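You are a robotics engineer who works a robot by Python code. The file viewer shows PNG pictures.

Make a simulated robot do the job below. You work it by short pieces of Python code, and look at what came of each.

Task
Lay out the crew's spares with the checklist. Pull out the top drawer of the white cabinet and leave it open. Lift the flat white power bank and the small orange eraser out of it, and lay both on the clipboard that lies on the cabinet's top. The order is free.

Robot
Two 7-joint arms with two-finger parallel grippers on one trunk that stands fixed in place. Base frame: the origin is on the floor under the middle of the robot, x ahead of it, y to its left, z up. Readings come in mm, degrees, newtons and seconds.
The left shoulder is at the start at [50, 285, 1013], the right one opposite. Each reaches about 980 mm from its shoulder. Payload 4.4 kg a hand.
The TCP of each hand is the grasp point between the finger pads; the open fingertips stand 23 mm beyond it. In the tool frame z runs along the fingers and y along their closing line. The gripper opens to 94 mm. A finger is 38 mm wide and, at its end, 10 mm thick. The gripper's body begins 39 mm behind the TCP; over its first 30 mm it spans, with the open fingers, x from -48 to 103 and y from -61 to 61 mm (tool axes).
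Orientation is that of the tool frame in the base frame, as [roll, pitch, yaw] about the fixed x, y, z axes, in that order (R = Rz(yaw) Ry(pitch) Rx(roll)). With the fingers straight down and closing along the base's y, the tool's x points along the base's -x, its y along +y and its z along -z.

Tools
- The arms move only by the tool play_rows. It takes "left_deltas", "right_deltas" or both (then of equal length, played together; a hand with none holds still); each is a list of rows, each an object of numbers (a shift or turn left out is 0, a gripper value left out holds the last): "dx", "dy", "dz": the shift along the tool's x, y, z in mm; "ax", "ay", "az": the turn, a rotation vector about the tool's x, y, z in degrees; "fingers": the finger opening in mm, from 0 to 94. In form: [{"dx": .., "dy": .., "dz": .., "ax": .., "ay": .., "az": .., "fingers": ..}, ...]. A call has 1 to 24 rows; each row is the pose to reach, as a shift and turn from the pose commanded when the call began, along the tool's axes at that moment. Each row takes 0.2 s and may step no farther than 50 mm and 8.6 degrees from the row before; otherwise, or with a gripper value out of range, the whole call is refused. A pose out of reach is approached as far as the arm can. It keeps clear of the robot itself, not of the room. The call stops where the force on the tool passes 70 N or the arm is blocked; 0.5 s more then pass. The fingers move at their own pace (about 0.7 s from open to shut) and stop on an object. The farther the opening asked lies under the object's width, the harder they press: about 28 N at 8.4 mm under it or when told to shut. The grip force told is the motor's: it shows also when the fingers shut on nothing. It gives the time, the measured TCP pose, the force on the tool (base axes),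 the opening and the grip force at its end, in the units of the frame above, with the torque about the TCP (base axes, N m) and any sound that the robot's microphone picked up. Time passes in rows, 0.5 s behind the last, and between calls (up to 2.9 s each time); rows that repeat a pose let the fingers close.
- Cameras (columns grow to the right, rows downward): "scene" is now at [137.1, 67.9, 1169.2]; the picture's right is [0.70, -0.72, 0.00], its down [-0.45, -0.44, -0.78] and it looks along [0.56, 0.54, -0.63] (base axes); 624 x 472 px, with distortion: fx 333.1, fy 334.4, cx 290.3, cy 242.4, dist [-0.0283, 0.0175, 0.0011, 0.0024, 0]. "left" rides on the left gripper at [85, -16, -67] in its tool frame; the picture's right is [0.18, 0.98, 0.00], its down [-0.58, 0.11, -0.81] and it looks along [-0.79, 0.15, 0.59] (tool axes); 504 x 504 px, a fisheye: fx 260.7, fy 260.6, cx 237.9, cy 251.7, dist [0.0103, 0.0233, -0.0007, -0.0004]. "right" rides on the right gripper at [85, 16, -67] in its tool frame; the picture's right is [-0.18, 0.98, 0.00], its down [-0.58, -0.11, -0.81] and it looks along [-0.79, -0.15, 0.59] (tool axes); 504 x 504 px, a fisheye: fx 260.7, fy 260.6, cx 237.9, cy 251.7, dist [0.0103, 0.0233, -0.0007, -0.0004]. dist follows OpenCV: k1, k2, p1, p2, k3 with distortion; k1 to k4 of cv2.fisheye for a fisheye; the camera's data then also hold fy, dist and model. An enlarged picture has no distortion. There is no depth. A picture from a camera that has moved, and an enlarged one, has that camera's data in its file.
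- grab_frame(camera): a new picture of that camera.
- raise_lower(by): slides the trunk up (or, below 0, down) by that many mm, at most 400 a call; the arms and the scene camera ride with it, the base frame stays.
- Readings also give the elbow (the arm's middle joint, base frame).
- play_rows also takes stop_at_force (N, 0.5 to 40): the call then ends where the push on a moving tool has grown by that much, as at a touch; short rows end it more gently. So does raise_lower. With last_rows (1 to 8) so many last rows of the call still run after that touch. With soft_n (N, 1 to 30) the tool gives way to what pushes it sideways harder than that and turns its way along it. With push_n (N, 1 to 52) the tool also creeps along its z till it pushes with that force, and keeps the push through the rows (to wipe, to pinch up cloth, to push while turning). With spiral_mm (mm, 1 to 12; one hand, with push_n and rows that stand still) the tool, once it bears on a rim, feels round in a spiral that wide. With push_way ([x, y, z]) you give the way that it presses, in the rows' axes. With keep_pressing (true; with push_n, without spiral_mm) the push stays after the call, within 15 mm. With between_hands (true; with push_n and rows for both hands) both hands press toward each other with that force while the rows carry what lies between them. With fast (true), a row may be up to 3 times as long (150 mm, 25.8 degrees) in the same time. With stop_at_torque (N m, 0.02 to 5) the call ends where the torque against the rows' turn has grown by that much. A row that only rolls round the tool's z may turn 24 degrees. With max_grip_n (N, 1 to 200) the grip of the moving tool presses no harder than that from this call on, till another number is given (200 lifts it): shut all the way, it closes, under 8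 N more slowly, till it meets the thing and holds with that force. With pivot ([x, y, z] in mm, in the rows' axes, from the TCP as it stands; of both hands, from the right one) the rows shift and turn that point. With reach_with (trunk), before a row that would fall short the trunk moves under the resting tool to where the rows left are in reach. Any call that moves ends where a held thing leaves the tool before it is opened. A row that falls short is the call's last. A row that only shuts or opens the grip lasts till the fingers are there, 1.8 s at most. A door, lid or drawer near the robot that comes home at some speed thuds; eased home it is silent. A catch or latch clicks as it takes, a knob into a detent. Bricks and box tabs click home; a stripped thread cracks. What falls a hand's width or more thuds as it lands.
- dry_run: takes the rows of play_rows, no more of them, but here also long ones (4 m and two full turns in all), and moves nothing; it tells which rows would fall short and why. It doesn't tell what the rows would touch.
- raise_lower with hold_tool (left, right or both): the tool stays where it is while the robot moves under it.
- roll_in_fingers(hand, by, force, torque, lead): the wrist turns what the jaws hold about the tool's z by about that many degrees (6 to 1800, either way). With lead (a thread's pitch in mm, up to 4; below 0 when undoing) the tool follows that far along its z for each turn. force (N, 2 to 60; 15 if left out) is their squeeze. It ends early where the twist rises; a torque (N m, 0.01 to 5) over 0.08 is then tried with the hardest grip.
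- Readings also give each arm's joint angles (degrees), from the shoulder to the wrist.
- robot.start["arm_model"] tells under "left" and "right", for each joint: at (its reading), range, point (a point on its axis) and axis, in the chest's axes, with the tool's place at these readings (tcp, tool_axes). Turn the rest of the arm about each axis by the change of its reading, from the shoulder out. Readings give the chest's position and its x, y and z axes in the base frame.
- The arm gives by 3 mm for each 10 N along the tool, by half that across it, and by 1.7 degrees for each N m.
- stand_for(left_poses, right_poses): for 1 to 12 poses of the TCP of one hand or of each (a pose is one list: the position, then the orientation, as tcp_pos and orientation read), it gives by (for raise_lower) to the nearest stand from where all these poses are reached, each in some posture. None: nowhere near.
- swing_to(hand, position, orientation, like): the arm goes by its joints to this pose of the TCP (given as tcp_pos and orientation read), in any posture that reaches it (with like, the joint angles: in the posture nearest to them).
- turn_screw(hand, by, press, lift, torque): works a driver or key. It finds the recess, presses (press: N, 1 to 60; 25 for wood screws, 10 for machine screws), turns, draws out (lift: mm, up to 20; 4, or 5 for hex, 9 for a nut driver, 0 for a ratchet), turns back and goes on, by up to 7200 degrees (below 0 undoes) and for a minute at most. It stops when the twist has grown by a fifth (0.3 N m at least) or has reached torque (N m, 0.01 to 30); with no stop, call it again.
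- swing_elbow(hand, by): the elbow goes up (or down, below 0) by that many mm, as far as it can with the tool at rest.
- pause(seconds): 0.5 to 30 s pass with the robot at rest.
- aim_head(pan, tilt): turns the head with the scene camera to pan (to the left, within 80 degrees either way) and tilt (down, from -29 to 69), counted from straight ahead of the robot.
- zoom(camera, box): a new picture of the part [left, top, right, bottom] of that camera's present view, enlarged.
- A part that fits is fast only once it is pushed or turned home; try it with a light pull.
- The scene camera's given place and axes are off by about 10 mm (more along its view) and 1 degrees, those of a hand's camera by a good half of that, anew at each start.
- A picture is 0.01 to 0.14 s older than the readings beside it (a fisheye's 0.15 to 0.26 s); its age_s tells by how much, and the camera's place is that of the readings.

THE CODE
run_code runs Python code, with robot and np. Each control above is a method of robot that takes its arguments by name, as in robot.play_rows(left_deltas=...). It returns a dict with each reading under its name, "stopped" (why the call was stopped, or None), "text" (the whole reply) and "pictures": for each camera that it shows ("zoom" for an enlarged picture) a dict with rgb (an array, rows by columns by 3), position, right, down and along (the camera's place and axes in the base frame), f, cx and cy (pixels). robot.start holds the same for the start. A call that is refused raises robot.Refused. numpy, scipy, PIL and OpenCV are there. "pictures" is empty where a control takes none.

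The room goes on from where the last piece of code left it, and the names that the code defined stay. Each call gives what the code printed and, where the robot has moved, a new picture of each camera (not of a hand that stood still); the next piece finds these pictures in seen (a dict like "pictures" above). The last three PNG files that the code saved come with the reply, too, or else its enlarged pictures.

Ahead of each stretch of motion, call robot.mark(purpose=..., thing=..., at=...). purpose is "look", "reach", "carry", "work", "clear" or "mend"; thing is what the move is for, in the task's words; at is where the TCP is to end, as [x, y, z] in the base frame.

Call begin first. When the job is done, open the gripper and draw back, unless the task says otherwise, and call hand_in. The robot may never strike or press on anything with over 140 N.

Request:
begin()

```text
The code runs in /workdir/runs/start0.
t: 0.0
left_tcp_pos: [391.6, 557.1, 1024.9]
left_orientation: [180.0, 0.0, 179.9]
left_wrist_force: [-0.9, -0.7, -0.1]
left_moment: [0.01, -0.02, -0.01]
left_grip_width: 93.7
left_grip_force: 0.0
left_joint angles: [-31.9, 88.6, 59.4, 115.7, 101.6, -115.2, 27.2]
left_elbow: [61.1, 705.2, 1012.7]
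right_tcp_pos: [585.4, 63.7, 1044.2]
right_orientation: [-180.0, 0.0, 179.9]
right_wrist_force: [-0.4, 0.1, 0.7]
right_moment: [-0.01, 0.02, -0.02]
right_grip_width: 94.1
right_grip_force: 0.1
right_joint angles: [101.2, 4.8, -77.8, 76.5, -81.9, 105.2, -105.9]
right_elbow: [459.3, -302.6, 1097.6]
trunk travel left (down, up): [-92.0, 471.0]
chest position: [-0.1, 0.4, 1014.5]
chest axes: [[1.0, -0.0004, 0.0], [0.0004, 1.0, 0.0], [0.0, 0.0, 1.0]]
head pan, tilt: [44.3, 39.0]
at 0 s; pictures: scene, right, left
```

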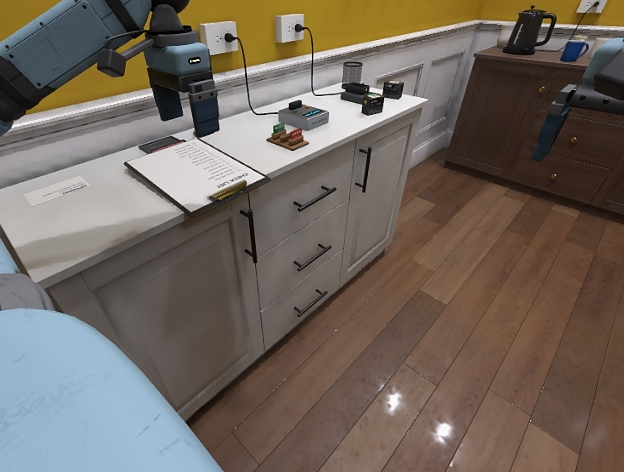

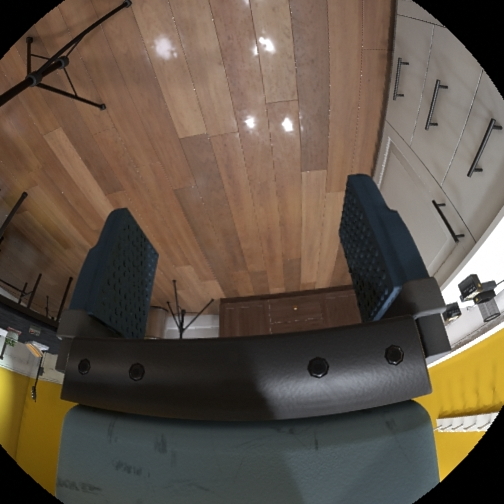

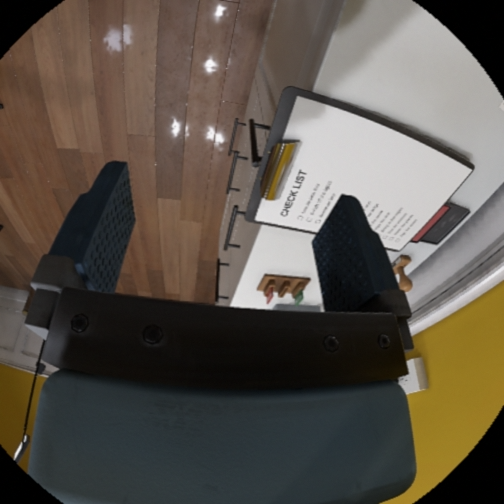

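```python
import json
from PIL import Image
s=robot.start
print(s.keys())
for k,v in s['pictures'].items():
    print(k,{a:(b if a!='rgb' else b.shape) for a,b in v.items()})
print(json.dumps(s['arm_model'],default=lambda x:np.array(x).tolist()))
z=robot.zoom(camera='scene',box=[220,130,400,310])
print({a:(b if a!='rgb' else b.shape) for a,b in z['pictures']['zoom'].items()})
z1=z['pictures']['zoom']
z2=robot.zoom(camera='scene',box=[110,90,290,240])['pictures']['zoom']
z3=robot.zoom(camera='right',box=[374,40,504,260])['pictures']['zoom']
```

```text
dict_keys(['stopped', 'text', 't', 'left_tcp_pos', 'left_orientation', 'left_wrist_force', 'left_moment', 'left_grip_width', 'left_grip_force', 'left_joint angles', 'left_elbow', 'right_tcp_pos', 'right_orientation', 'right_wrist_force', 'right_moment', 'right_grip_width', 'right_grip_force', 'right_joint angles', 'right_elbow', 'trunk travel left (down, up)', 'chest position', 'chest axes', 'head pan, tilt', 'pictures', 'arm_model'])
scene {'position': array([ 137.1,   67.9, 1169.2]), 'right': array([ 0.6979, -0.7162,  0.    ]), 'down': array([-0.4509, -0.4395, -0.7769]), 'along': array([ 0.5564,  0.5422, -0.6297]), 'f': 333.1, 'cx': 290.3, 'cy': 242.4, 'fy': 334.4, 'dist': array([-0.0283,  0.0175,  0.0011,  0.0024,  0.    ]), 'model': 'radial', 'age_s': 0.09, 'rgb': (472, 624, 3)}
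right {'position': array([ 501.9,   80.2, 1111.3]), 'right': array([ 1.856e-01,  9.826e-01, -9.000e-04]), 'down': array([ 0.581 , -0.109 ,  0.8065]), 'along': array([ 0.7924, -0.1503, -0.5912]), 'f': 260.7, 'cx': 237.9, 'cy': 251.7, 'fy': 260.6, 'dist': array([ 0.0103,  0.0233, -0.0007, -0.0004]), 'model': 'fisheye', 'age_s': 0.175, 'rgb': (504, 504, 3)}
left {'position': array([ 306.3,  543.1, 1093. ]), 'right': array([-0.1822,  0.9833,  0.0018]), 'down': array([0.5813, 0.1062, 0.8067]), 'along': array([ 0.793,  0.148, -0.591]), 'f': 260.7, 'cx': 237.9, 'cy': 251.7, 'fy': 260.6, 'dist': array([ 0.0103,  0.0233, -0.0007, -0.0004]), 'model': 'fisheye', 'age_s': 0.228, 'rgb': (504, 504, 3)}
{"left": {"at": [-31.86, 88.58, 59.41, 115.72, 101.58, -115.17, 27.23], "range": [[-66.0, 170.0], [-23.0, 147.0], [-147.0, 147.0], [2.0, 144.0], [-164.0, 164.0], [-115.0, 115.0], [-172.0, 172.0]], "point": [[50.0, 209.4, 0.0], [50.0, 285.0, 0.0], [48.4, 411.0, -2.7], [62.2, 705.3, 0.4], [172.6, 670.4, 58.5], [391.4, 557.7, 174.3], [391.4, 557.7, 119.3]], "axis": [[0.0, -1.0, 0.0], [0.8494, 0.0, -0.5278], [0.0131, -0.9997, 0.0211], [0.4627, -0.0126, -0.8864], [-0.8043, 0.4146, -0.4257], [-0.4582, -0.8889, -0.0001], [-0.0005, 0.0002, 1.0]], "slides": [false, false, false, false, false, false, false], "tcp": [391.5, 557.6, 12.3], "tool_axes": [[-1.0, 0.0007, -0.0005], [0.0007, 1.0, -0.0002], [0.0005, -0.0002, -1.0]]}, "right": {"at": [101.19, 4.8, -77.78, 76.54, -81.9, 105.22, -105.88], "range": [[-66.0, 170.0], [-23.0, 147.0], [-147.0, 147.0], [2.0, 144.0], [-164.0, 164.0], [-115.0, 115.0], [-172.0, 172.0]], "point": [[50.0, -209.4, 0.0], [50.0, -285.0, 0.0], [173.2, -295.5, 24.4], [461.4, -300.6, 85.7], [514.2, -188.1, 122.0], [586.4, 64.3, 193.3], [586.4, 64.3, 138.3]], "axis": [[0.0, -1.0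, 0.0], [0.1941, 0.0, -0.981], [0.9776, -0.0836, 0.1934], [-0.207, -0.2109, 0.9553], [0.2656, 0.9277, 0.2623], [-0.9614, 0.2752, 0.0], [-0.0001, -0.0002, -1.0]], "slides": [false, false, false, false, false, false, false], "tcp": [586.4, 64.2, 31.3], "tool_axes": [[-1.0, 0.0016, 0.0001], [0.0016, 1.0, -0.0002], [-0.0001, -0.0002, -1.0]]}}
{'position': array([ 137.1,   67.9, 1169.2]), 'right': array([ 0.6979, -0.7162,  0.    ]), 'down': array([-0.4509, -0.4395, -0.7769]), 'along': array([ 0.5564,  0.5422, -0.6297]), 'f': 871.3, 'cx': 260.6, 'cy': 294.5, 'age_s': 0.09, 'rgb': (471, 624, 3)}
at 0 s; pictures: 002_zoom.png, 003_zoom.png, 004_zoom.png
```

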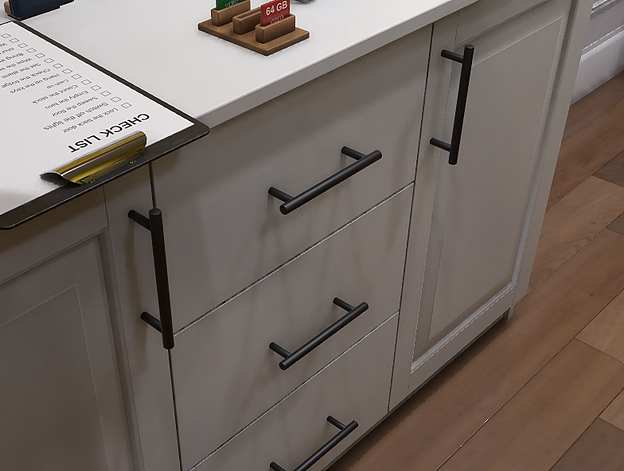

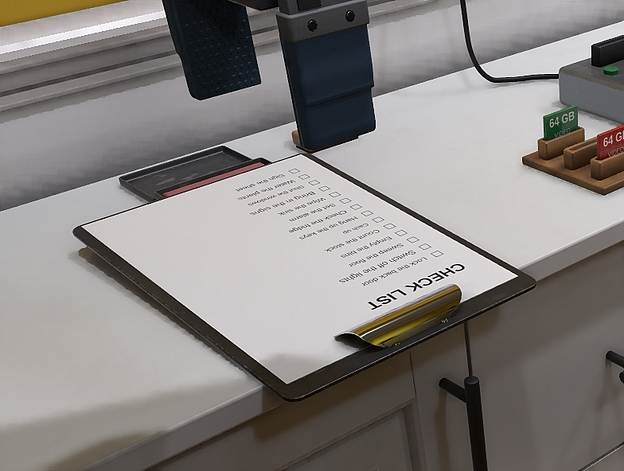

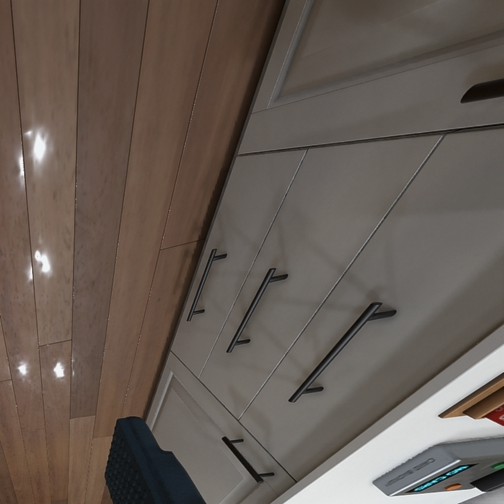

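```python
import cv2
from scipy.spatial.transform import Rotation as Rot
def ray(p,u,v):
    f=p['f'];fy=p.get('fy',f)
    K=np.array([[f,0,p['cx']],[0,fy,p['cy']],[0,0,1.]])
    pt=np.array([[[u,v]]],float)
    m=p.get('model')
    if m=='fisheye': x,y=cv2.fisheye.undistortPoints(pt,K,np.array(p['dist'],float))[0,0]
    elif m=='radial': x,y=cv2.undistortPoints(pt,K,np.array(p['dist'],float))[0,0]
    else: x,y=(u-p['cx'])/f,(v-p['cy'])/fy
    d=np.array(p['right'])*x+np.array(p['down'])*y+np.array(p['along'])
    return np.array(p['position'],float),d/np.linalg.norm(d)
def proj(p,X):
    X=np.atleast_2d(np.array(X,float))-p['position']
    c=np.stack([X@p['right'],X@p['down'],X@p['along']],1)
    f=p['f'];fy=p.get('fy',f)
    K=np.array([[f,0,p['cx']],[0,fy,p['cy']],[0,0,1.]])
    m=p.get('model')
    if m=='fisheye': return cv2.fisheye.projectPoints(c[None],np.zeros(3),np.zeros(3),K,np.array(p['dist'],float))[0][0]
    D=np.array(p['dist'],float) if m=='radial' else np.zeros(5)
    return cv2.projectPoints(c,np.zeros(3),np.zeros(3),K,D)[0][:,0]
def tri(*obs):
    A=np.zeros((3,3));b=np.zeros(3);rs=[]
    for p,u,v in obs:
        o,d=ray(p,u,v);M=np.eye(3)-np.outer(d,d);A+=M;b+=M@o;rs.append((o,M))
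    X=np.linalg.solve(A,b)
    return X.round(1),[round(float(np.linalg.norm(M@(X-o))),1) for o,M in rs]
def onz(p,u,v,z):
    o,d=ray(p,u,v);return (o+d*(z-o[2])/d[2]).round(1)
def ony(p,u,v,y):
    o,d=ray(p,u,v);return (o+d*(y-o[1])/d[1]).round(1)
print('bar near end',tri((z1,283,210),(z3,377,304)))
print('bar far end',tri((z1,379,154),(z3,291,400)))
print('post near foot',tri((z1,271,190),(z3,395,313)))
print('post far foot',tri((z1,344,150),(z3,322,389)))
print('bar2 near',tri((z1,282,366),(z3,273,269)))
print('bar2 far',tri((z1,366,305),(z3,229,351)))
print('drawer1 low near',tri((z1,174,316),(z3,444,134)))
print('drawer1 low far',tri((z1,414,182),(z3,239,420)))
L0=s['pictures']['left'];S0=s['pictures']['scene'];R0=s['pictures']['right']
zl=robot.zoom(camera='left',box=[200,60,490,330])['pictures']['zoom']
zr=robot.zoom(camera='right',box=[440,90,504,200])['pictures']['zoom']
zs=robot.zoom(camera='scene',box=[280,170,350,225])['pictures']['zoom']
```

```text
bar near end (array([714.6, 602.1, 661.7]), [11.2, 11.2])
bar far end (array([877.4, 599.6, 662.2]), [9.6, 9.6])
post near foot (array([730.5, 634.9, 666.2]), [11.9, 11.9])
post far foot (array([857.5, 636.6, 663.5]), [11.8, 11.8])
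bar2 near (array([715.9, 601.2, 429. ]), [9.8, 9.8])
bar2 far (array([878.5, 599.3, 430.7]), [9.2, 9.2])
drawer1 low near (array([569.2, 615.4, 580.7]), [0.8, 0.8])
drawer1 low far (array([1025.2,  642.9,  541.4]), [10.9, 10.9])
at 0 s; pictures: 005_zoom.png, 006_zoom.png, 007_zoom.png
```

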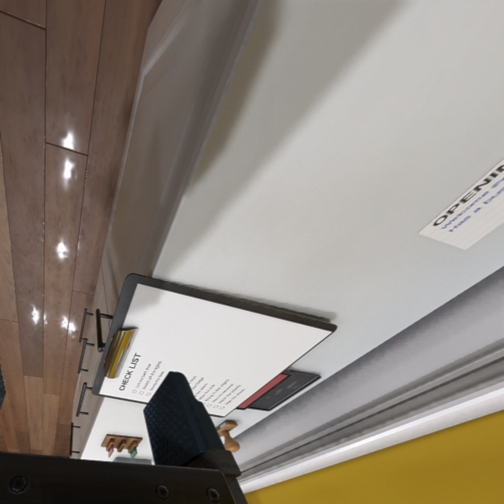

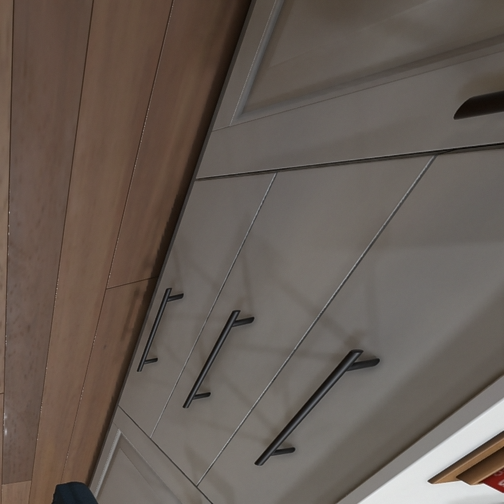

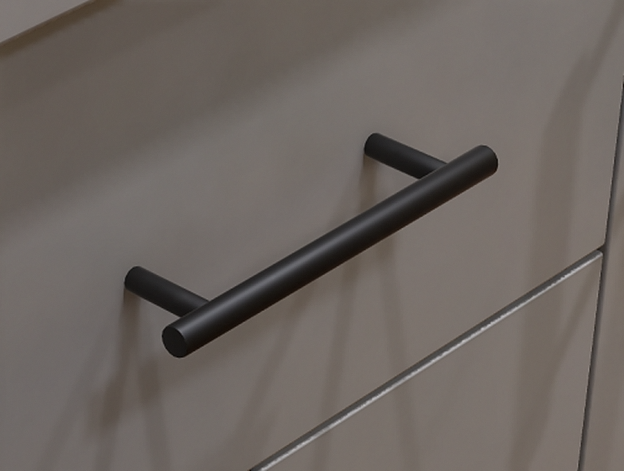

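```python
zl1=robot.zoom(camera='left',box=[190,170,290,270])['pictures']['zoom']
zl2=robot.zoom(camera='left',box=[210,75,330,195])['pictures']['zoom']
zl3=robot.zoom(camera='left',box=[370,140,490,260])['pictures']['zoom']
for p in (zl1,zl2,zl3,zr,z3): print({a:(b if a!='rgb' else b.shape) for a,b in p.items()})
```

```text
{'position': array([ 306.3,  543.1, 1093. ]), 'right': array([-0.1822,  0.9833,  0.0018]), 'down': array([0.5813, 0.1062, 0.8067]), 'along': array([ 0.793,  0.148, -0.591]), 'f': 1256.5, 'cx': 241.1, 'cy': 413.1, 'age_s': 0.228, 'rgb': (504, 504, 3)}
{'position': array([ 306.3,  543.1, 1093. ]), 'right': array([-0.1822,  0.9833,  0.0018]), 'down': array([0.5813, 0.1062, 0.8067]), 'along': array([ 0.793,  0.148, -0.591]), 'f': 823.3, 'cx': 125.0, 'cy': 686.4, 'age_s': 0.228, 'rgb': (504, 504, 3)}
{'position': array([ 306.3,  543.1, 1093. ]), 'right': array([-0.1822,  0.9833,  0.0018]), 'down': array([0.5813, 0.1062, 0.8067]), 'along': array([ 0.793,  0.148, -0.591]), 'f': 534.4, 'cx': -295.6, 'cy': 416.8, 'age_s': 0.228, 'rgb': (504, 504, 3)}
{'position': array([ 501.9,   80.2, 1111.3]), 'right': array([ 1.856e-01,  9.826e-01, -9.000e-04]), 'down': array([ 0.581 , -0.109 ,  0.8065]), 'along': array([ 0.7924, -0.1503, -0.5912]), 'f': 266.0, 'cx': -66.6, 'cy': 570.2, 'age_s': 0.175, 'rgb': (504, 504, 3)}
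{'position': array([ 501.9,   80.2, 1111.3]), 'right': array([ 1.856e-01,  9.826e-01, -9.000e-04]), 'down': array([ 0.581 , -0.109 ,  0.8065]), 'along': array([ 0.7924, -0.1503, -0.5912]), 'f': 229.9, 'cx': 10.8, 'cy': 492.8, 'age_s': 0.175, 'rgb': (504, 504, 3)}
at 0 s; pictures: 008_zoom.png, 009_zoom.png, 010_zoom.png
```

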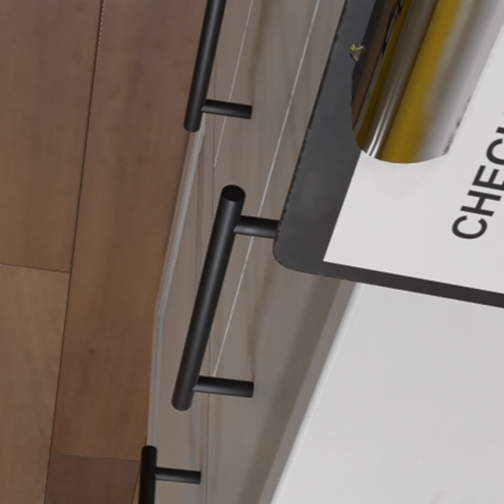

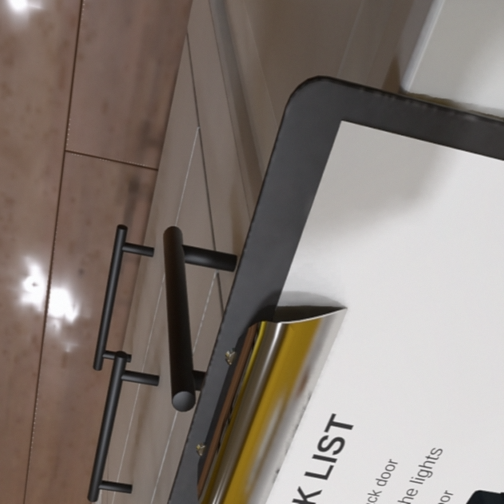

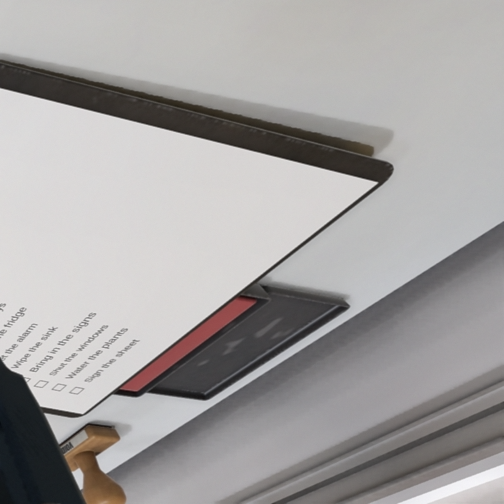

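```python
from scipy.optimize import least_squares
def corr(p,c):
    # c: 3 shift (camera axes), 3 rotvec deg (camera axes)
    M=np.stack([p['right'],p['down'],p['along']],1)
    q=dict(p);q['position']=np.array(p['position'])+M@c[:3]
    M2=M@Rot.from_rotvec(c[3:],degrees=True).as_matrix()
    q['right'],q['down'],q['along']=M2.T
    return q
OBS={
'A':[('s',zs,174,341),('l',zl1,233,193),('r',zr,356,351)],
'B':[('s',zs,488,157),('l',zl1,181,404),('r',zr,258,463)],
'C':[('s',zs,372,144),('l',zl1,252,389),('r',zr,294,450)],
'D':[('s',z1,282,366),('l',zl2,122,356),('r',zr,236,311)],
'E':[('s',z1,366,305),('l',zl1,191,127),('r',zr,186,406)],
'G':[('s',z1,355,423),('l',zl2,98,367),('r',zr,139,371)],
'H':[('s',z2,472,381),('l',zl2,184,401)],
'I':[('s',z1,169,345),('l',zl2,173,234),('r',zr,458,110)],
'J':[('s',z2,287,384),('l',zl2,341,121)],
'K':[('s',z2,518,276),('l',zl1,323,261)],
'L':[('s',z2,80,226),('l',zl3,379,182)],
'M':[('s',z2,301,153),('l',zl3,82,414)],
}
def ba(OBS,extra=None,verbose=True):
    names=list(OBS)
    X0=np.array([tri(*[(p,u,v) for c,p,u,v in OBS[n]])[0] for n in names])
    def res(x):
        C={'s':x[:6],'l':x[6:12],'r':x[12:18]};X=x[18:].reshape(-1,3);r=[]
        for n,P in zip(names,X):
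            for c,p,u,v in OBS[n]:
                o,d=ray(corr(p,C[c]),u,v);e=(P-o)/np.linalg.norm(P-o)-d
                r+=list(e/0.002)
        r+=list(C['s']/[7,7,12,.7,.7,.7])+list(C['l']/[4,4,6,.4,.4,.4])+list(C['r']/[4,4,6,.4,.4,.4])
        if extra: r+=extra(dict(zip(names,X)))
        return np.array(r)
    o=least_squares(res,np.r_[np.zeros(18),X0.ravel()])
    x=o.x;C={'s':x[:6],'l':x[6:12],'r':x[12:18]};P=dict(zip(names,x[18:].reshape(-1,3)))
    sd=np.sqrt(np.diag(np.linalg.inv(o.jac.T@o.jac)))[18:].reshape(-1,3)
    if verbose:
        print('cost',o.cost,{k:v.round(2) for k,v in C.items()})
        for (n,p),e in zip(P.items(),sd): print(n,p.round(1),e.round(1))
    return C,P
ex=lambda P:[(P['A'][2]-P['B'][2]),(P['D'][2]-P['E'][2]),*(P['A'][:2]-P['D'][:2]),*(P['B'][:2]-P['G'][:2]),*(P['H'][:2]-P['I'][:2])/2,(P['J'][2]-P['K'][2]),(P['L'][2]-P['M'][2])]
C,P=ba(OBS,ex)
```

```text
cost 5.878297669387528 {'s': array([ -4.7 ,  -6.85, -17.27,   0.36,  -0.39,   0.41]), 'l': array([-1.1 ,  0.08,  2.69, -0.09, -0.03, -0.31]), 'r': array([-0.15, -1.88,  2.99,  0.15, -0.  ,  0.05])}
A [718.9 614.6 659.6] [6.7 5.7 7.8]
B [886.9 614.7 659.6] [8.9 6.2 7.8]
C [865.3 652.2 661.2] [8.6 6.5 8.1]
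D [719.  614.6 423.7] [ 6.8  5.8 11.3]
E [885.7 614.1 423.8] [ 9.   6.3 11.3]
G [886.9 614.7 185.2] [ 9.   6.3 15.4]
H [543.9 615.1 738.6] [5.1 5.  6.6]
I [543.5 614.9 571. ] [5.  5.2 8.6]
J [396.8 625.7 801.5] [4.2 4.9 5.8]
K [608.6 626.  801.5] [5.8 5.2 5.8]
L [395.6 923.  822. ] [ 5.1 12.1  7.9]
M [607.2 923.  822. ] [ 8.3 12.2  7.9]
at 0 s; pictures: none, as the robot has not moved
```

```python
def R_of(o): return Rot.from_euler('xyz',o,degrees=True)
def eul(R): return R.as_euler('xyz',degrees=True)
Rdown=R_of([180,0,180])
def Rh(tilt,yaw):
    # fingers toward +y, tilted down by tilt, leaning toward +x by yaw about the closing line
    return Rot.from_euler('x',90-tilt,degrees=True)*Rdown*Rot.from_euler('y',-yaw,degrees=True)
print(Rh(20,15).as_matrix().round(2))
for tilt,yaw in [(0,0),(0,20),(15,0),(15,15),(20,20),(30,0),(30,15)]:
    R=Rh(tilt,yaw);e=list(eul(R))
    r=robot.stand_for(left_poses=[[795,613,662]+e,[795,540,675]+e,[795,320,662]+e])
    w=np.array([795,613,662])-162*R.as_matrix()[:,2]
    print(tilt,yaw,w.round(),np.linalg.norm(w-[50,285,1013]).round(),r['text'])
for p in ([700,480,570],[800,480,570],[900,480,570],[800,480,680],[500,770,820]):
    print(p,robot.stand_for(left_poses=[p+[180,0,180]])['text'])
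za=robot.zoom(camera='scene',box=[115,125,200,189])['pictures']['zoom']
zb=robot.zoom(camera='scene',box=[170,155,275,234])['pictures']['zoom']
```

```text
[[-0.97  0.    0.26]
 [ 0.24  0.34  0.91]
 [-0.09  0.94 -0.33]]
0 0 [795. 451. 662.] 840.0 by: None
0 20 [740. 461. 662.] 793.0 by: None
15 0 [795. 457. 704.] 825.0 by: None
15 15 [753. 462. 702.] 789.0 by: None
20 20 [740. 470. 714.] 774.0 by: 0.0
30 0 [795. 473. 743.] 814.0 by: None
30 15 [753. 477. 740.] 778.0 by: 0.0
[700, 480, 570] by: 0.0
[800, 480, 570] by: None
[900, 480, 570] by: None
[800, 480, 680] by: None
[500, 770, 820] by: 0.0
at 0 s; pictures: scene, 023_zoom.png, 024_zoom.png
```

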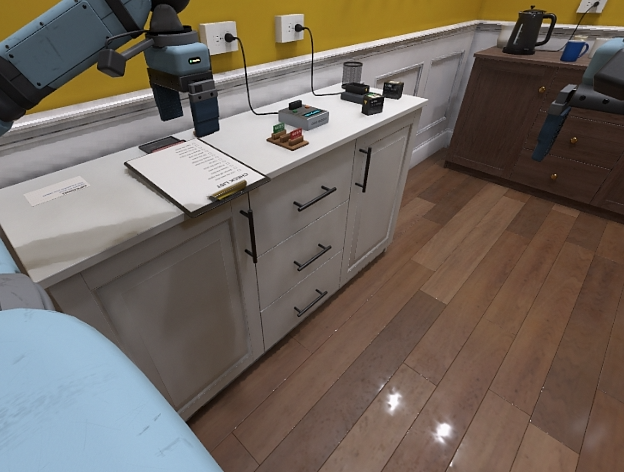

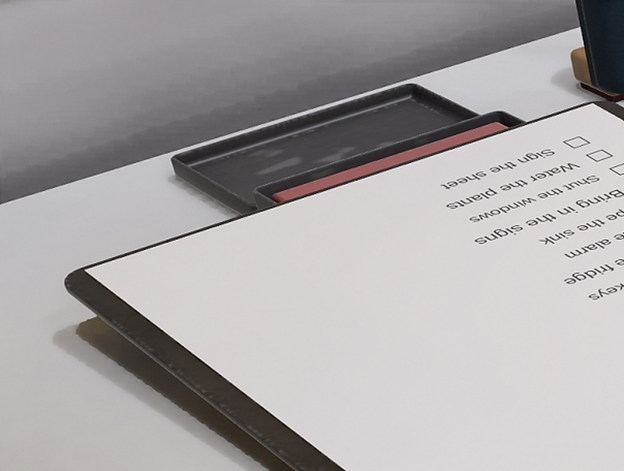

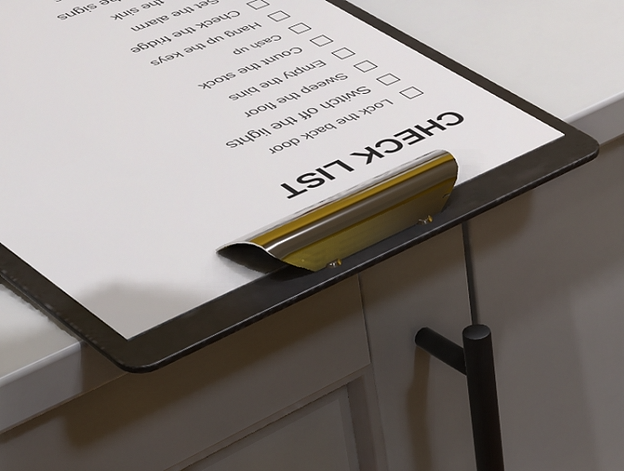

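```python
AM=s['arm_model']['left']
q0=np.array(AM['at']);PT=np.array(AM['point']);AX=np.array(AM['axis']);AX/=np.linalg.norm(AX,axis=1)[:,None];RG=np.array(AM['range'])
def fk(q,cz=1013):
    R=np.eye(3);t=np.zeros(3);pts=[]
    for i in range(7):
        pts.append(R@PT[i]+t)
        Ri=Rot.from_rotvec(AX[i]*(q[i]-q0[i]),degrees=True).as_matrix()
        t=t+R@(PT[i]-Ri@PT[i]);R=R@Ri
    off=np.array([0,0,cz])
    return R@AM['tcp']+t+off,Rot.from_matrix(R@np.array(AM['tool_axes']).T),np.array(pts)+off
def ik(p,R,qi,cz=1013,w=0.02):
    def f(q):
        a,b,_=fk(q,cz);return np.r_[a-p,(b.inv()*R).as_rotvec(degrees=True)*3,(q-qi)*w]
    o=least_squares(f,np.clip(qi,RG[:,0]+.1,RG[:,1]-.1),bounds=(RG[:,0],RG[:,1]))
    return o.x,np.linalg.norm(o.fun[:6])
from scipy.interpolate import PchipInterpolator
def path(p0,R0,g0,wps,step=40,ang=7.5,ease=True):
    # wps: list of (pos,R,fingers). smooth path through them, eased at both ends
    Ps=[np.array(p0,float)]+[np.array(w[0],float) for w in wps]
    Rs=[R0]+[w[1] for w in wps];G=[g0]+[w[2] for w in wps]
    V=np.array([np.r_[p,(R0.inv()*r).as_rotvec(degrees=True),g if g is not None else 0] for p,r,g in zip(Ps,Rs,G)])
    d=[max(np.linalg.norm(Ps[i+1]-Ps[i])/step,np.degrees((Rs[i].inv()*Rs[i+1]).magnitude())/ang,1e-3) for i in range(len(wps))]
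    T=np.r_[0,np.cumsum(d)]
    F=PchipInterpolator(T,V)
    tt=np.linspace(0,T[-1],400);W=F(tt)
    RR=Rot.from_rotvec(W[:,3:6],degrees=True)
    ds=np.maximum(np.linalg.norm(np.diff(W[:,:3],axis=0),axis=1)/step,np.degrees((RR[:-1].inv()*RR[1:]).magnitude())/ang)+1e-9
    S=np.r_[0,np.cumsum(ds)]
    n=1
    while True:
        v=np.ones(n)
        if ease and n>=3: v[0]=.55;v[-1]=.4
        if ease and n>=6: v[-2]=.75
        if v.sum()>=S[-1]: break
        n+=1
    W=F(np.interp(np.cumsum(v)/v.sum()*S[-1],S,tt))
    return [(w[:3],R0*Rot.from_rotvec(w[3:6],degrees=True),None if g0 is None else w[6]) for w in W]
def rows_of(poses,p0,R0):
    out=[]
    for p,R,g in poses:
        d=R0.inv().apply(np.array(p)-p0);a=(R0.inv()*R).as_rotvec(degrees=True)
        r=dict(dx=d[0],dy=d[1],dz=d[2],ax=a[0],ay=a[1],az=a[2])
        if g is not None: r['fingers']=float(np.clip(g,0,94))
        out.append({k:round(float(v),2) for k,v in r.items()})
    return out
st=dict(p=np.array(s['left_tcp_pos']),R=R_of(s['left_orientation']),q=np.array(s['left_joint angles']),cz=1013)
def upd(r,show=True):
    st['p']=np.array(r['left_tcp_pos'],float);st['R']=R_of(r['left_orientation']);st['q']=np.array(r['left_joint angles']);st['cz']=r['chest position'][2]-1.5
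    if show: print('\n'.join(l for l in r['text'].split('\n') if not l.startswith(('right_','chest axes','head'))));print('stopped:',r['stopped'])
def sim(poses,cz=None):
    q=st['q'].copy();cz=cz or st['cz']
    for p,R,g in poses:
        q,e=ik(p,R,q,cz);_,_,pts=fk(q,cz)
        print(np.round(p),'q',q.round(),'elbow',pts[3].round(),'wrist',pts[5].round(),'err %.1f'%e)
Rg=Rh(20,22)
zg=Rg.as_matrix()[:,2]
H=np.array([792,613,662.])
pre=H-zg*85
ps=path(st['p'],st['R'],94,[([600,515,900],Rot.from_rotvec((Rg*st['R'].inv()).as_rotvec()*.5)*st['R'],75),(pre,Rg,55)],step=45)
sim(ps)
print(robot.dry_run(left_deltas=rows_of(ps+[(H,Rg,50),(H-[0,150,0],Rg,50),(H-[0,320,0],Rg,50)],st['p'],st['R']))['text'])
```

```text
[ 413.  551. 1016.] q [ -34.   92.   58.  115.   99. -112.   27.] elbow [  75.  704. 1032.] wrist [ 411.  541. 1178.] err 0.0
[452. 539. 998.] q [ -38.   98.   55.  114.   93. -105.   27.] elbow [ 103.  699. 1063.] wrist [ 444.  514. 1158.] err 0.0
[490. 530. 978.] q [ -42.  103.   53.  113.   88. -100.   28.] elbow [ 134.  690. 1090.] wrist [ 477.  487. 1134.] err 0.0
[527. 522. 955.] q [-46. 109.  51. 110.  82. -95.  30.] elbow [ 169.  676. 1110.] wrist [ 509.  464. 1105.] err 0.0
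[563. 517. 930.] q [-51. 115.  50. 108.  76. -91.  32.] elbow [ 206.  660. 1124.] wrist [ 539.  443. 1072.] err 0.0
[597. 515. 902.] q [-55. 120.  48. 104.  70. -88.  34.] elbow [ 242.  640. 1130.] wrist [ 567.  427. 1035.] err 0.0
[630. 515. 872.] q [-60. 125.  46. 100.  64. -85.  37.] elbow [ 277.  619. 1129.] wrist [593. 414. 993.] err 0.0
[660. 517. 840.] q [-65. 130.  44.  95.  59. -83.  40.] elbow [ 312.  596. 1120.] wrist [618. 404. 948.] err 0.0
[687. 519. 806.] q [-66. 139.  35.  89.  58. -77.  45.] elbow [ 351.  554. 1129.] wrist [640. 397. 901.] err 0.0
[713. 524. 770.] q [-66. 147.  24.  85.  59. -68.  52.] elbow [ 383.  507. 1141.] wrist [650. 401. 862.] err 12.7
[736. 530. 733.] q [-66. 147.  20.  86.  53. -61.  55.] elbow [ 383.  508. 1141.] wrist [640. 420. 846.] err 49.8
[752. 535. 704.] q [-66. 147.  17.  86.  49. -56.  57.] elbow [ 383.  509. 1140.] wrist [633. 435. 836.] err 78.2
[760. 539. 689.] q [-66. 147.  16.  86.  47. -54.  58.] elbow [ 382.  509. 1140.] wrist [629. 443. 832.] err 93.5
left hand would fall short: row 10, 11, 12, 13, 14, 15, 16 (row 10: joint 1, 2 at its end (1 is at the shoulder); short by 12.0 mm and 2.0 degrees; another posture of the arm reaches the last pose; with reach_with the robot looks for a place from which the rows are in reach)
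at 0 s; pictures: scene
```

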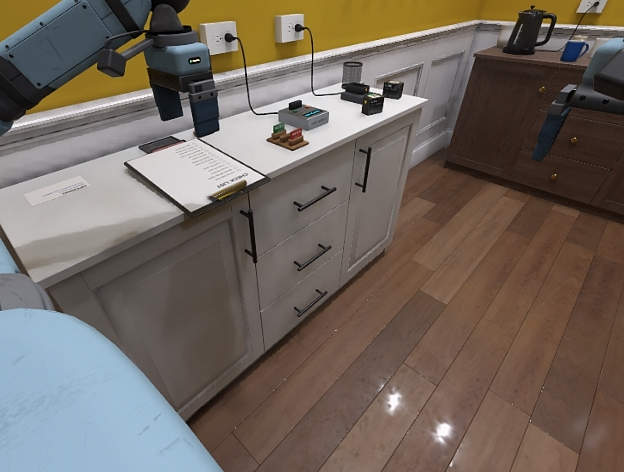

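```python
def ikfix(p,R,qi,q3,cz=1013):
    def f(q):
        a,b,_=fk(q,cz);return np.r_[a-p,(b.inv()*R).as_rotvec(degrees=True)*3,(q-qi)*.002,(q[2]-q3)*.3]
    o=least_squares(f,np.clip(qi,RG[:,0]+.1,RG[:,1]-.1),bounds=(RG[:,0],RG[:,1]))
    return o.x,np.linalg.norm(o.fun[:6])
for cz in (1013,925):
  print('cz',cz)
  for name,p,R in [('pre',pre,Rg),('H',H,Rg),('pulled',H-[0,300,0],Rg),('in',[720,500,580],Rdown),('board',[500,770,830],Rdown)]:
    for q3 in (-30,-60,-90,-120):
        q,e=ikfix(np.array(p),R,np.array([70,25,q3,45,100 if name in('in','board') else 30,-70,30.]),q3,cz)
        print(name,q.round(),'elbow',fk(q,cz)[2][3].round(),round(e,1))
```

```text
cz 1013
pre [ 40.  27. -30.  65. -32. -80.   1.] elbow [305. 469. 734.] 0.0
pre [ 52.  37. -60.  65. -10. -86.  15.] elbow [326. 527. 808.] 0.0
pre [ 67.  41. -90.  65.   8. -86.  28.] elbow [356. 544. 885.] 0.0
pre [  83.   37. -120.   65.   27.  -82.   41.] elbow [390. 527. 959.] 0.0
H [ 46.  27. -30.  47. -33. -68.   5.] elbow [334. 467. 761.] 0.0
H [ 55.  35. -60.  47. -11. -72.  16.] elbow [346. 509. 815.] 0.0
H [ 66.  37. -90.  47.   8. -72.  27.] elbow [368. 523. 873.] 0.0
H [  78.   35. -120.   47.   28.  -69.   37.] elbow [396. 509. 929.] 0.0
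pulled [ 44.   4. -30.  53. -48. -88.   6.] elbow [354. 306. 723.] 0.0
pulled [ 54.  14. -60.  53. -20. -96.  17.] elbow [388. 368. 777.] 0.0
pulled [ 66.  17. -90.  53.   8. -97.  31.] elbow [423. 389. 849.] 0.0
pulled [  79.   14. -120.   53.   35.  -92.   43.] elbow [453. 368. 924.] 0.0
in [ 45.  31. -30.  52.  42. -88.   1.] elbow [320. 494. 768.] 0.0
in [ 55.  39. -60.  52.  65. -79.   8.] elbow [331. 538. 829.] 0.0
in [ 68.  42. -90.  52.  86. -68.  11.] elbow [352. 551. 891.] 0.0
in [  81.   39. -120.   52.  108.  -58.   10.] elbow [380. 538. 950.] 0.0
board [ 36.  81. -30.  78.  82. -94.  -7.] elbow [107. 699. 964.] 0.0
board [ 60.  84. -60.  78.  87. -90.  -7.] elbow [105. 701. 993.] 0.0
board [ 87.  85. -90.  78.  90. -87.  -7.] elbow [ 106.  702. 1011.] 0.0
board [ 114.   84. -120.   78.   93.  -85.   -7.] elbow [ 107.  701. 1028.] 0.0
cz 925
pre [ 44.  30. -30.  73. -28. -87.  -6.] elbow [316. 489. 671.] 0.0
pre [ 57.  41. -60.  73.  -6. -91.   9.] elbow [329. 550. 756.] 0.0
pre [ 74.  45. -90.  73.  12. -91.  23.] elbow [350. 567. 840.] 0.0
pre [  91.   41. -120.   73.   29.  -86.   35.] elbow [376. 550. 922.] 0.0
H [ 48.  31. -30.  58. -27. -74.  -3.] elbow [332. 493. 693.] 0.0
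H [ 59.  40. -60.  58.  -7. -78.  10.] elbow [340. 541. 760.] 0.0
H [ 73.  43. -90.  58.  11. -78.  21.] elbow [357. 556. 830.] 0.0
H [  87.   40. -120.   58.   29.  -74.   33.] elbow [382. 541. 897.] 0.0
pulled [ 46.   6. -30.  62. -46. -94.  -3.] elbow [365. 321. 649.] 0.0
pulled [  58.   18.  -60.   62.  -17. -103.   11.] elbow [399. 395. 718.] 0.0
pulled [  73.   21.  -90.   62.   11. -103.   27.] elbow [431. 419. 807.] 0.0
pulled [  88.   18. -120.   62.   38.  -97.   41.] elbow [455. 395. 898.] 0.0
in [ 48.  35. -30.  61.  45. -97.   5.] elbow [322. 518. 704.] 0.0
in [ 60.  44. -60.  61.  68. -86.  12.] elbow [326. 565. 775.] 0.0
in [ 75.  47. -90.  61.  86. -75.  15.] elbow [341. 578. 846.] 0.0
in [  90.   44. -120.   61.  106.  -64.   13.] elbow [364. 565. 914.] 0.0
board [  48.   80.  -30.   77.   79. -106.   -8.] elbow [121. 697. 884.] 0.0
board [  72.   84.  -60.   77.   85. -101.   -7.] elbow [113. 701. 915.] 0.0
board [ 98.  84. -90.  77.  89. -98.  -7.] elbow [110. 701. 934.] 0.0
board [ 125.   84. -120.   77.   92.  -95.   -7.] elbow [107. 701. 953.] 0.0
at 0 s; pictures: none, as the robot has not moved
```

```python
def handpts(p,R,g=94):
    L=[]
    for x in (-19,19):
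        for y in (-g/2-10,g/2+10): L+= [(x,y,23)]
    for x in (-48,103):
        for y in (-61,61):
            for z in (-39,-69): L.append((x,y,z))
    for x in (-50,120):
        for y in (-65,65): L.append((x,y,-100))
    return p+R.apply(np.array(L))
pre=H-zg*110+[0,0,5]
qp,e=ikfix(pre,Rg,np.array([70,41,-95,65,10,-86,30.]),-100);print(pre,qp.round(),e)
for t in np.linspace(0,1,16):
    q=st['q']+(qp-st['q'])*t;p,R,pts=fk(q);hp=handpts(p,R)
    d=np.min(np.hypot(np.maximum(0,600-hp[:,1]),np.maximum(0,hp[:,2]-830)))
    line=st['p']+(pre-st['p'])*t
    print(p.round(),'elbow',pts[3].round(),'wrist',pts[5].round(),'clear',d.round(),'off',np.linalg.norm(p-line).round())
```

```text
[750.79327472 517.16053911 701.88271103] [  73.   41. -100.   69.   15.  -89.   33.] 1.0210659456134388e-05
[ 392.  558. 1025.] elbow [  62.  705. 1014.] wrist [ 392.  558. 1187.] clear 172.0 off 1.0
[403. 592. 990.] elbow [ 54. 705. 991.] wrist [ 403.  593. 1152.] clear 137.0 off 41.0
[414. 620. 950.] elbow [ 51. 703. 966.] wrist [ 415.  621. 1112.] clear 96.0 off 80.0
[426. 641. 905.] elbow [ 54. 699. 940.] wrist [ 430.  641. 1067.] clear 52.0 off 114.0
[440. 653. 857.] elbow [ 63. 694. 915.] wrist [ 447.  651. 1019.] clear 2.0 off 142.0
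[456. 656. 809.] elbow [ 77. 687. 892.] wrist [468. 650. 971.] clear 0.0 off 165.0
[475. 651. 763.] elbow [ 96. 678. 871.] wrist [491. 639. 924.] clear 0.0 off 182.0
[497. 640. 722.] elbow [120. 668. 853.] wrist [516. 618. 881.] clear 0.0 off 193.0
[522. 623. 686.] elbow [148. 656. 841.] wrist [543. 589. 843.] clear 0.0 off 197.0
[549. 603. 658.] elbow [178. 643. 833.] wrist [568. 555. 812.] clear 0.0 off 195.0
[578. 583. 639.] elbow [211. 629. 832.] wrist [593. 517. 786.] clear 0.0 off 186.0
[609. 564. 630.] elbow [244. 613. 836.] wrist [615. 479. 767.] clear 0.0 off 169.0
[642. 547. 630.] elbow [278. 597. 847.] wrist [636. 443. 754.] clear 0.0 off 143.0
[677. 534. 642.] elbow [310. 580. 864.] wrist [654. 413. 748.] clear 10.0 off 107.0
[714. 524. 666.] elbow [339. 563. 887.] wrist [672. 390. 747.] clear 23.0 off 59.0
[751. 517. 702.] elbow [366. 545. 916.] wrist [690. 376. 753.] clear 37.0 off 0.0
at 0 s; pictures: none, as the robot has not moved
```

```python
Rm=Rot.from_rotvec((Rg*st['R'].inv()).as_rotvec()*.6)*st['R']
for mid in ([640,470,950],[680,470,930],[700,480,900]):
    mid=np.array(mid,float)
    qm,e=ikfix(mid,Rm,np.array([80,41,-95,85,50,-86,30.]),-90);print(mid,qm.round(),e)
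    for t in np.linspace(0,1,11):
        q=st['q']+(qm-st['q'])*t;p,R,pts=fk(q);hp=handpts(p,R)
        d=np.min(np.hypot(np.maximum(0,600-hp[:,1]),np.maximum(0,hp[:,2]-830)))
        line=st['p']+(mid-st['p'])*t
        print('  ',p.round(),'elbow',pts[3].round(),'wrist',pts[5].round(),'clear',d.round(),'off',np.linalg.norm(p-line).round())
```

```text
[640. 470. 950.] [  96.   56.  -90.   99.   52. -109.   26.] 2.807327607724913e-05
   [ 392.  558. 1025.] elbow [  62.  705. 1014.] wrist [ 392.  558. 1187.] clear 172.0 off 1.0
   [399. 581. 998.] elbow [ 57. 705. 990.] wrist [ 398.  581. 1160.] clear 144.0 off 42.0
   [411. 594. 967.] elbow [ 62. 702. 964.] wrist [ 411.  595. 1129.] clear 113.0 off 75.0
   [431. 595. 936.] elbow [ 78. 698. 940.] wrist [ 431.  596. 1098.] clear 83.0 off 98.0
   [458. 585. 910.] elbow [103. 692. 922.] wrist [ 458.  583. 1072.] clear 58.0 off 111.0
   [489. 566. 891.] elbow [136. 684. 912.] wrist [ 488.  557. 1053.] clear 41.0 off 113.0
   [523. 541. 881.] elbow [173. 674. 913.] wrist [ 520.  520. 1042.] clear 35.0 off 107.0
   [557. 515. 882.] elbow [212. 663. 926.] wrist [ 549.  478. 1040.] clear 48.0 off 92.0
   [589. 491. 894.] elbow [248. 651. 952.] wrist [ 572.  434. 1045.] clear 77.0 off 71.0
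   [617. 475. 916.] elbow [278. 638. 990.] wrist [ 590.  395. 1055.] clear 112.0 off 41.0
   [640. 470. 950.] elbow [ 298.  624. 1038.] wrist [ 603.  366. 1069.] clear 155.0 off 0.0
[680. 470. 930.] [  93.   52.  -90.   92.   50. -105.   24.] 2.3067473775075396e-05
   [ 392.  558. 1025.] elbow [  62.  705. 1014.] wrist [ 392.  558. 1187.] clear 172.0 off 1.0
   [400. 586. 995.] elbow [ 56. 705. 987.] wrist [ 399.  588. 1156.] clear 141.0 off 47.0
   [415. 602. 959.] elbow [ 61. 702. 958.] wrist [ 414.  607. 1121.] clear 105.0 off 85.0
   [438. 606. 923.] elbow [ 78. 696. 931.] wrist [ 437.  611. 1085.] clear 68.0 off 112.0
   [468. 596. 892.] elbow [105. 689. 910.] wrist [ 468.  600. 1054.] clear 37.0 off 127.0
   [504. 575. 868.] elbow [141. 679. 898.] wrist [ 504.  573. 1030.] clear 16.0 off 130.0
   [543. 548. 855.] elbow [182. 667. 898.] wrist [ 541.  534. 1016.] clear 6.0 off 123.0
   [581. 519. 854.] elbow [225. 654. 911.] wrist [ 575.  488. 1013.] clear 24.0 off 108.0
   [618. 493. 866.] elbow [265. 638. 938.] wrist [ 604.  440. 1018.] clear 54.0 off 84.0
   [652. 476. 891.] elbow [299. 622. 978.] wrist [ 626.  398. 1030.] clear 91.0 off 49.0
   [680. 470. 930.] elbow [ 322.  605. 1029.] wrist [ 643.  366. 1049.] clear 137.0 off 0.0
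[700. 480. 900.] [  90.   51.  -90.   88.   49. -102.   24.] 1.9528205721486192e-05
   [ 392.  558. 1025.] elbow [  62.  705. 1014.] wrist [ 392.  558. 1187.] clear 172.0 off 1.0
   [402. 588. 992.] elbow [ 55. 705. 986.] wrist [ 401.  592. 1154.] clear 138.0 off 48.0
   [418. 607. 954.] elbow [ 60. 701. 956.] wrist [ 417.  614. 1116.] clear 99.0 off 88.0
   [442. 613. 914.] elbow [ 77. 696. 928.] wrist [ 441.  620. 1076.] clear 59.0 off 116.0
   [473. 604. 878.] elbow [104. 688. 905.] wrist [ 473.  610. 1040.] clear 23.0 off 131.0
   [510. 584. 850.] elbow [140. 677. 892.] wrist [ 511.  584. 1012.] clear 0.0 off 135.0
   [551. 557. 832.] elbow [182. 665. 890.] wrist [550. 545. 994.] clear 0.0 off 129.0
   [592. 528. 828.] elbow [226. 650. 902.] wrist [587. 499. 987.] clear 12.0 off 114.0
   [631. 502. 837.] elbow [268. 634. 927.] wrist [618. 450. 990.] clear 36.0 off 89.0
   [668. 485. 860.] elbow [304. 617. 966.] wrist [ 643.  408. 1001.] clear 64.0 off 52.0
   [700. 480. 900.] elbow [ 330.  599. 1016.] wrist [ 663.  376. 1019.] clear 107.0 off 0.0
at 0 s; pictures: none, as the robot has not moved
```

```python
mid=np.array([610,460,980.])
Rm=Rot.from_rotvec((Rg*st['R'].inv()).as_rotvec()*.4)*st['R']
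qm,e=ikfix(mid,Rm,np.array([80,41,-95,85,50,-86,30.]),-80);print(mid,qm.round(),e)
cl=[]
for t in np.linspace(0,1,21):
    q=st['q']+(qm-st['q'])*t;p,R,pts=fk(q);hp=handpts(p,R)
    cl.append((np.min(np.hypot(np.maximum(0,600-hp[:,1]),np.maximum(0,hp[:,2]-830))),pts[3][2]))
cl=np.array(cl).min(0);print(cl)
if cl[0]>60 and cl[1]>915:
    robot.mark(purpose='reach',thing='top drawer handle',at=H.tolist())
    r=robot.swing_to(hand='left',position=mid.tolist(),orientation=eul(Rm).tolist(),like=qm.tolist());upd(r)
```

```text
[610. 460. 980.] [  94.   59.  -80.  100.   66. -113.   28.] 3.535123938847765e-05
[ 63.52592548 917.92991972]
t: 5.9
left_tcp_pos: [610.6, 459.3, 979.8]
left_orientation: [151.8, 6.1, 172.9]
left_wrist_force: [0.5, -0.1, 0.2]
left_moment: [-0.05, -0.02, 0.03]
left_grip_width: 93.7
left_grip_force: 0.3
left_joint angles: [94.2, 58.8, -80.5, 100.3, 66.2, -112.4, 28.0]
left_elbow: [284.2, 635.7, 1034.2]
trunk travel left (down, up): [-92.0, 471.0]
chest position: [-0.2, 0.4, 1014.5]
stopped: None
at 6 s; pictures: scene, left
```

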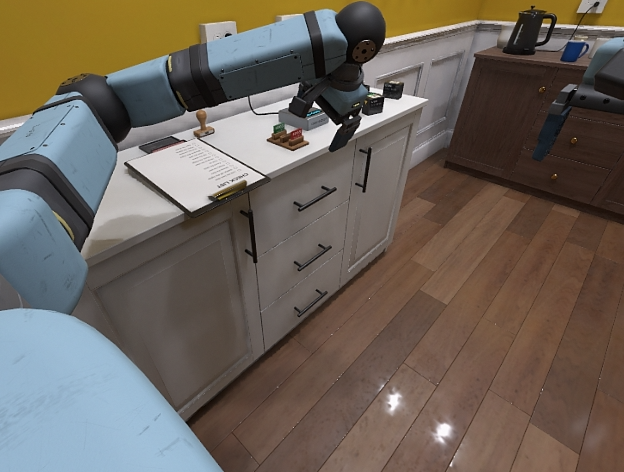

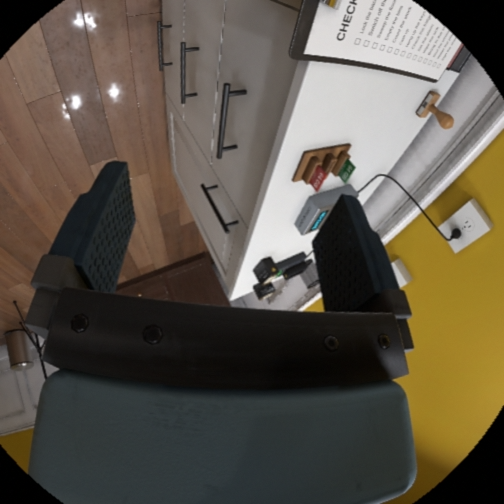

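```python
L1=seen['left']
m1=robot.zoom(camera='left',box=[180,70,280,170])['pictures']['zoom']
m2=robot.zoom(camera='left',box=[280,10,470,130])['pictures']['zoom']
pre=H-zg*80
ps=path(st['p'],st['R'],94,[([710,490,800],Rot.from_rotvec((Rg*st['R'].inv()).as_rotvec()*.65)*st['R'],70),(pre,Rg,50)],step=42)
sim(ps)
print(robot.dry_run(left_deltas=rows_of(ps+[(H,Rg,50),(H-[0,150,0],Rg,50),(H-[0,320,0],Rg,50)],st['p'],st['R']))['text'])
```

```text
[622. 460. 961.] q [  93.   58.  -82.  100.   62. -111.   28.] elbow [ 290.  630. 1029.] wrist [ 594.  379. 1099.] err 0.0
[642. 463. 927.] q [  91.   56.  -86.   98.   55. -108.   27.] elbow [ 301.  623. 1020.] wrist [ 609.  370. 1056.] err 0.0
[661. 468. 893.] q [  89.   54.  -89.   96.   49. -105.   27.] elbow [ 311.  615. 1010.] wrist [ 624.  365. 1012.] err 0.0
[680. 475. 859.] q [  87.   52.  -93.   93.   43. -102.   28.] elbow [ 321.  606. 1000.] wrist [638. 362. 967.] err 0.0
[697. 484. 825.] q [ 85.  50. -96.  89.  37. -99.  29.] elbow [332. 596. 988.] wrist [651. 363. 922.] err 0.0
[715. 493. 790.] q [ 83.  48. -99.  84.  32. -95.  30.] elbow [344. 584. 975.] wrist [664. 365. 876.] err 0.0
[731. 506. 757.] q [  81.   46. -101.   79.   27.  -92.   31.] elbow [354. 571. 960.] wrist [677. 372. 832.] err 0.0
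[746. 522. 724.] q [  78.   43. -103.   73.   22.  -88.   33.] elbow [363. 557. 944.] wrist [689. 385. 788.] err 0.0
[757. 536. 700.] q [  76.   41. -105.   67.   20.  -85.   34.] elbow [370. 546. 931.] wrist [697. 396. 756.] err 0.0
[762. 543. 687.] q [  75.   40. -106.   64.   18.  -84.   35.] elbow [373. 539. 923.] wrist [701. 402. 739.] err 0.0
every row is in reach
at 6 s; pictures: scene, 030_zoom.png, 031_zoom.png
```

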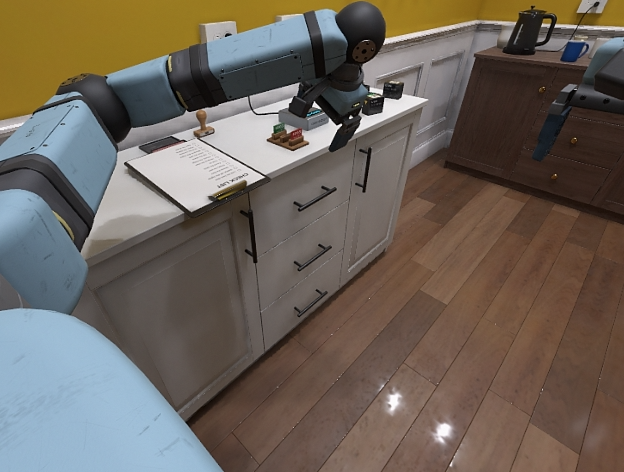

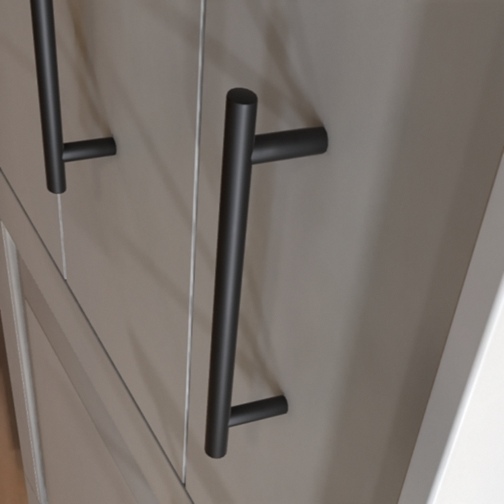

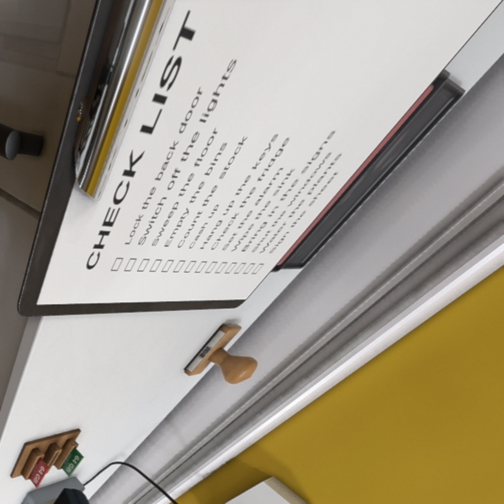

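```python
OBS['A'].append(('l',m1,242,96));OBS['B'].append(('l',m1,215,452));OBS['C'].append(('l',m1,286,404));OBS['E'].append(('l',m1,56,188))
OBS['K'].append(('l',m2,36,304));OBS['M'].append(('l',m2,243,300));OBS['H'].append(('l',m2,12,144))
C,P=ba(OBS,ex)
H=np.array([790,(P['A'][1]+P['B'][1])/2,P['A'][2]]);print(H)
pre=H-zg*80
ps=path(st['p'],st['R'],94,[([710,490,800],Rot.from_rotvec((Rg*st['R'].inv()).as_rotvec()*.65)*st['R'],70),(pre,Rg,46)],step=42)
if np.linalg.norm(H-[790,613,662])<15:
    robot.mark(purpose='reach',thing='top drawer handle',at=H.tolist())
    r=robot.play_rows(left_deltas=rows_of(ps,st['p'],st['R']));upd(r)
```

```text
cost 8.546318727978448 {'s': array([ -7.75,  -9.49, -10.14,   0.2 ,  -0.27,   0.46]), 'l': array([ 0.49, -0.97,  7.43,  0.  , -0.14, -0.18]), 'r': array([ 1.47, -3.13,  3.88,  0.22, -0.  ,  0.05])}
A [718.2 615.4 658.5] [4.8 3.9 3.5]
B [885.4 615.1 658.5] [6.1 4.5 3.6]
C [863.9 652.7 660. ] [6.1 4.8 4.1]
D [718.3 615.4 423.4] [5.  4.  5.1]
E [884.5 614.5 423.5] [6.1 4.5 5.2]
G [885.4 615.2 185.4] [6.2 4.6 7.7]
H [543.5 615.9 738.7] [4.1 3.1 2.7]
I [543.5 615.8 571.1] [4.3 3.4 3.5]
J [398.5 626.9 800.5] [3.9 2.8 2.5]
K [607.5 626.4 800.7] [4.1 3.3 2.4]
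L [399.2 925.8 818. ] [4.3 4.  3.4]
M [609.6 923.5 818. ] [4.6 4.6 3.3]
[790.         615.23172632 658.52530321]
t: 8.4
left_tcp_pos: [759.2, 545.7, 685.3]
left_orientation: [108.9, 7.5, 159.3]
left_wrist_force: [-0.4, -0.1, 0.1]
left_moment: [-0.03, -0.01, 0.0]
left_grip_width: 45.8
left_grip_force: 0.1
left_joint angles: [76.3, 39.7, -108.1, 64.3, 19.6, -83.2, 35.9]
left_elbow: [372.4, 540.6, 925.7]
left joints allow a turn about the tool's z of: [220.0, -180.0]
trunk travel left (down, up): [-92.0, 471.0]
chest position: [0.3, -0.1, 1012.9]
stopped: None
at 8 s; pictures: scene, left
```

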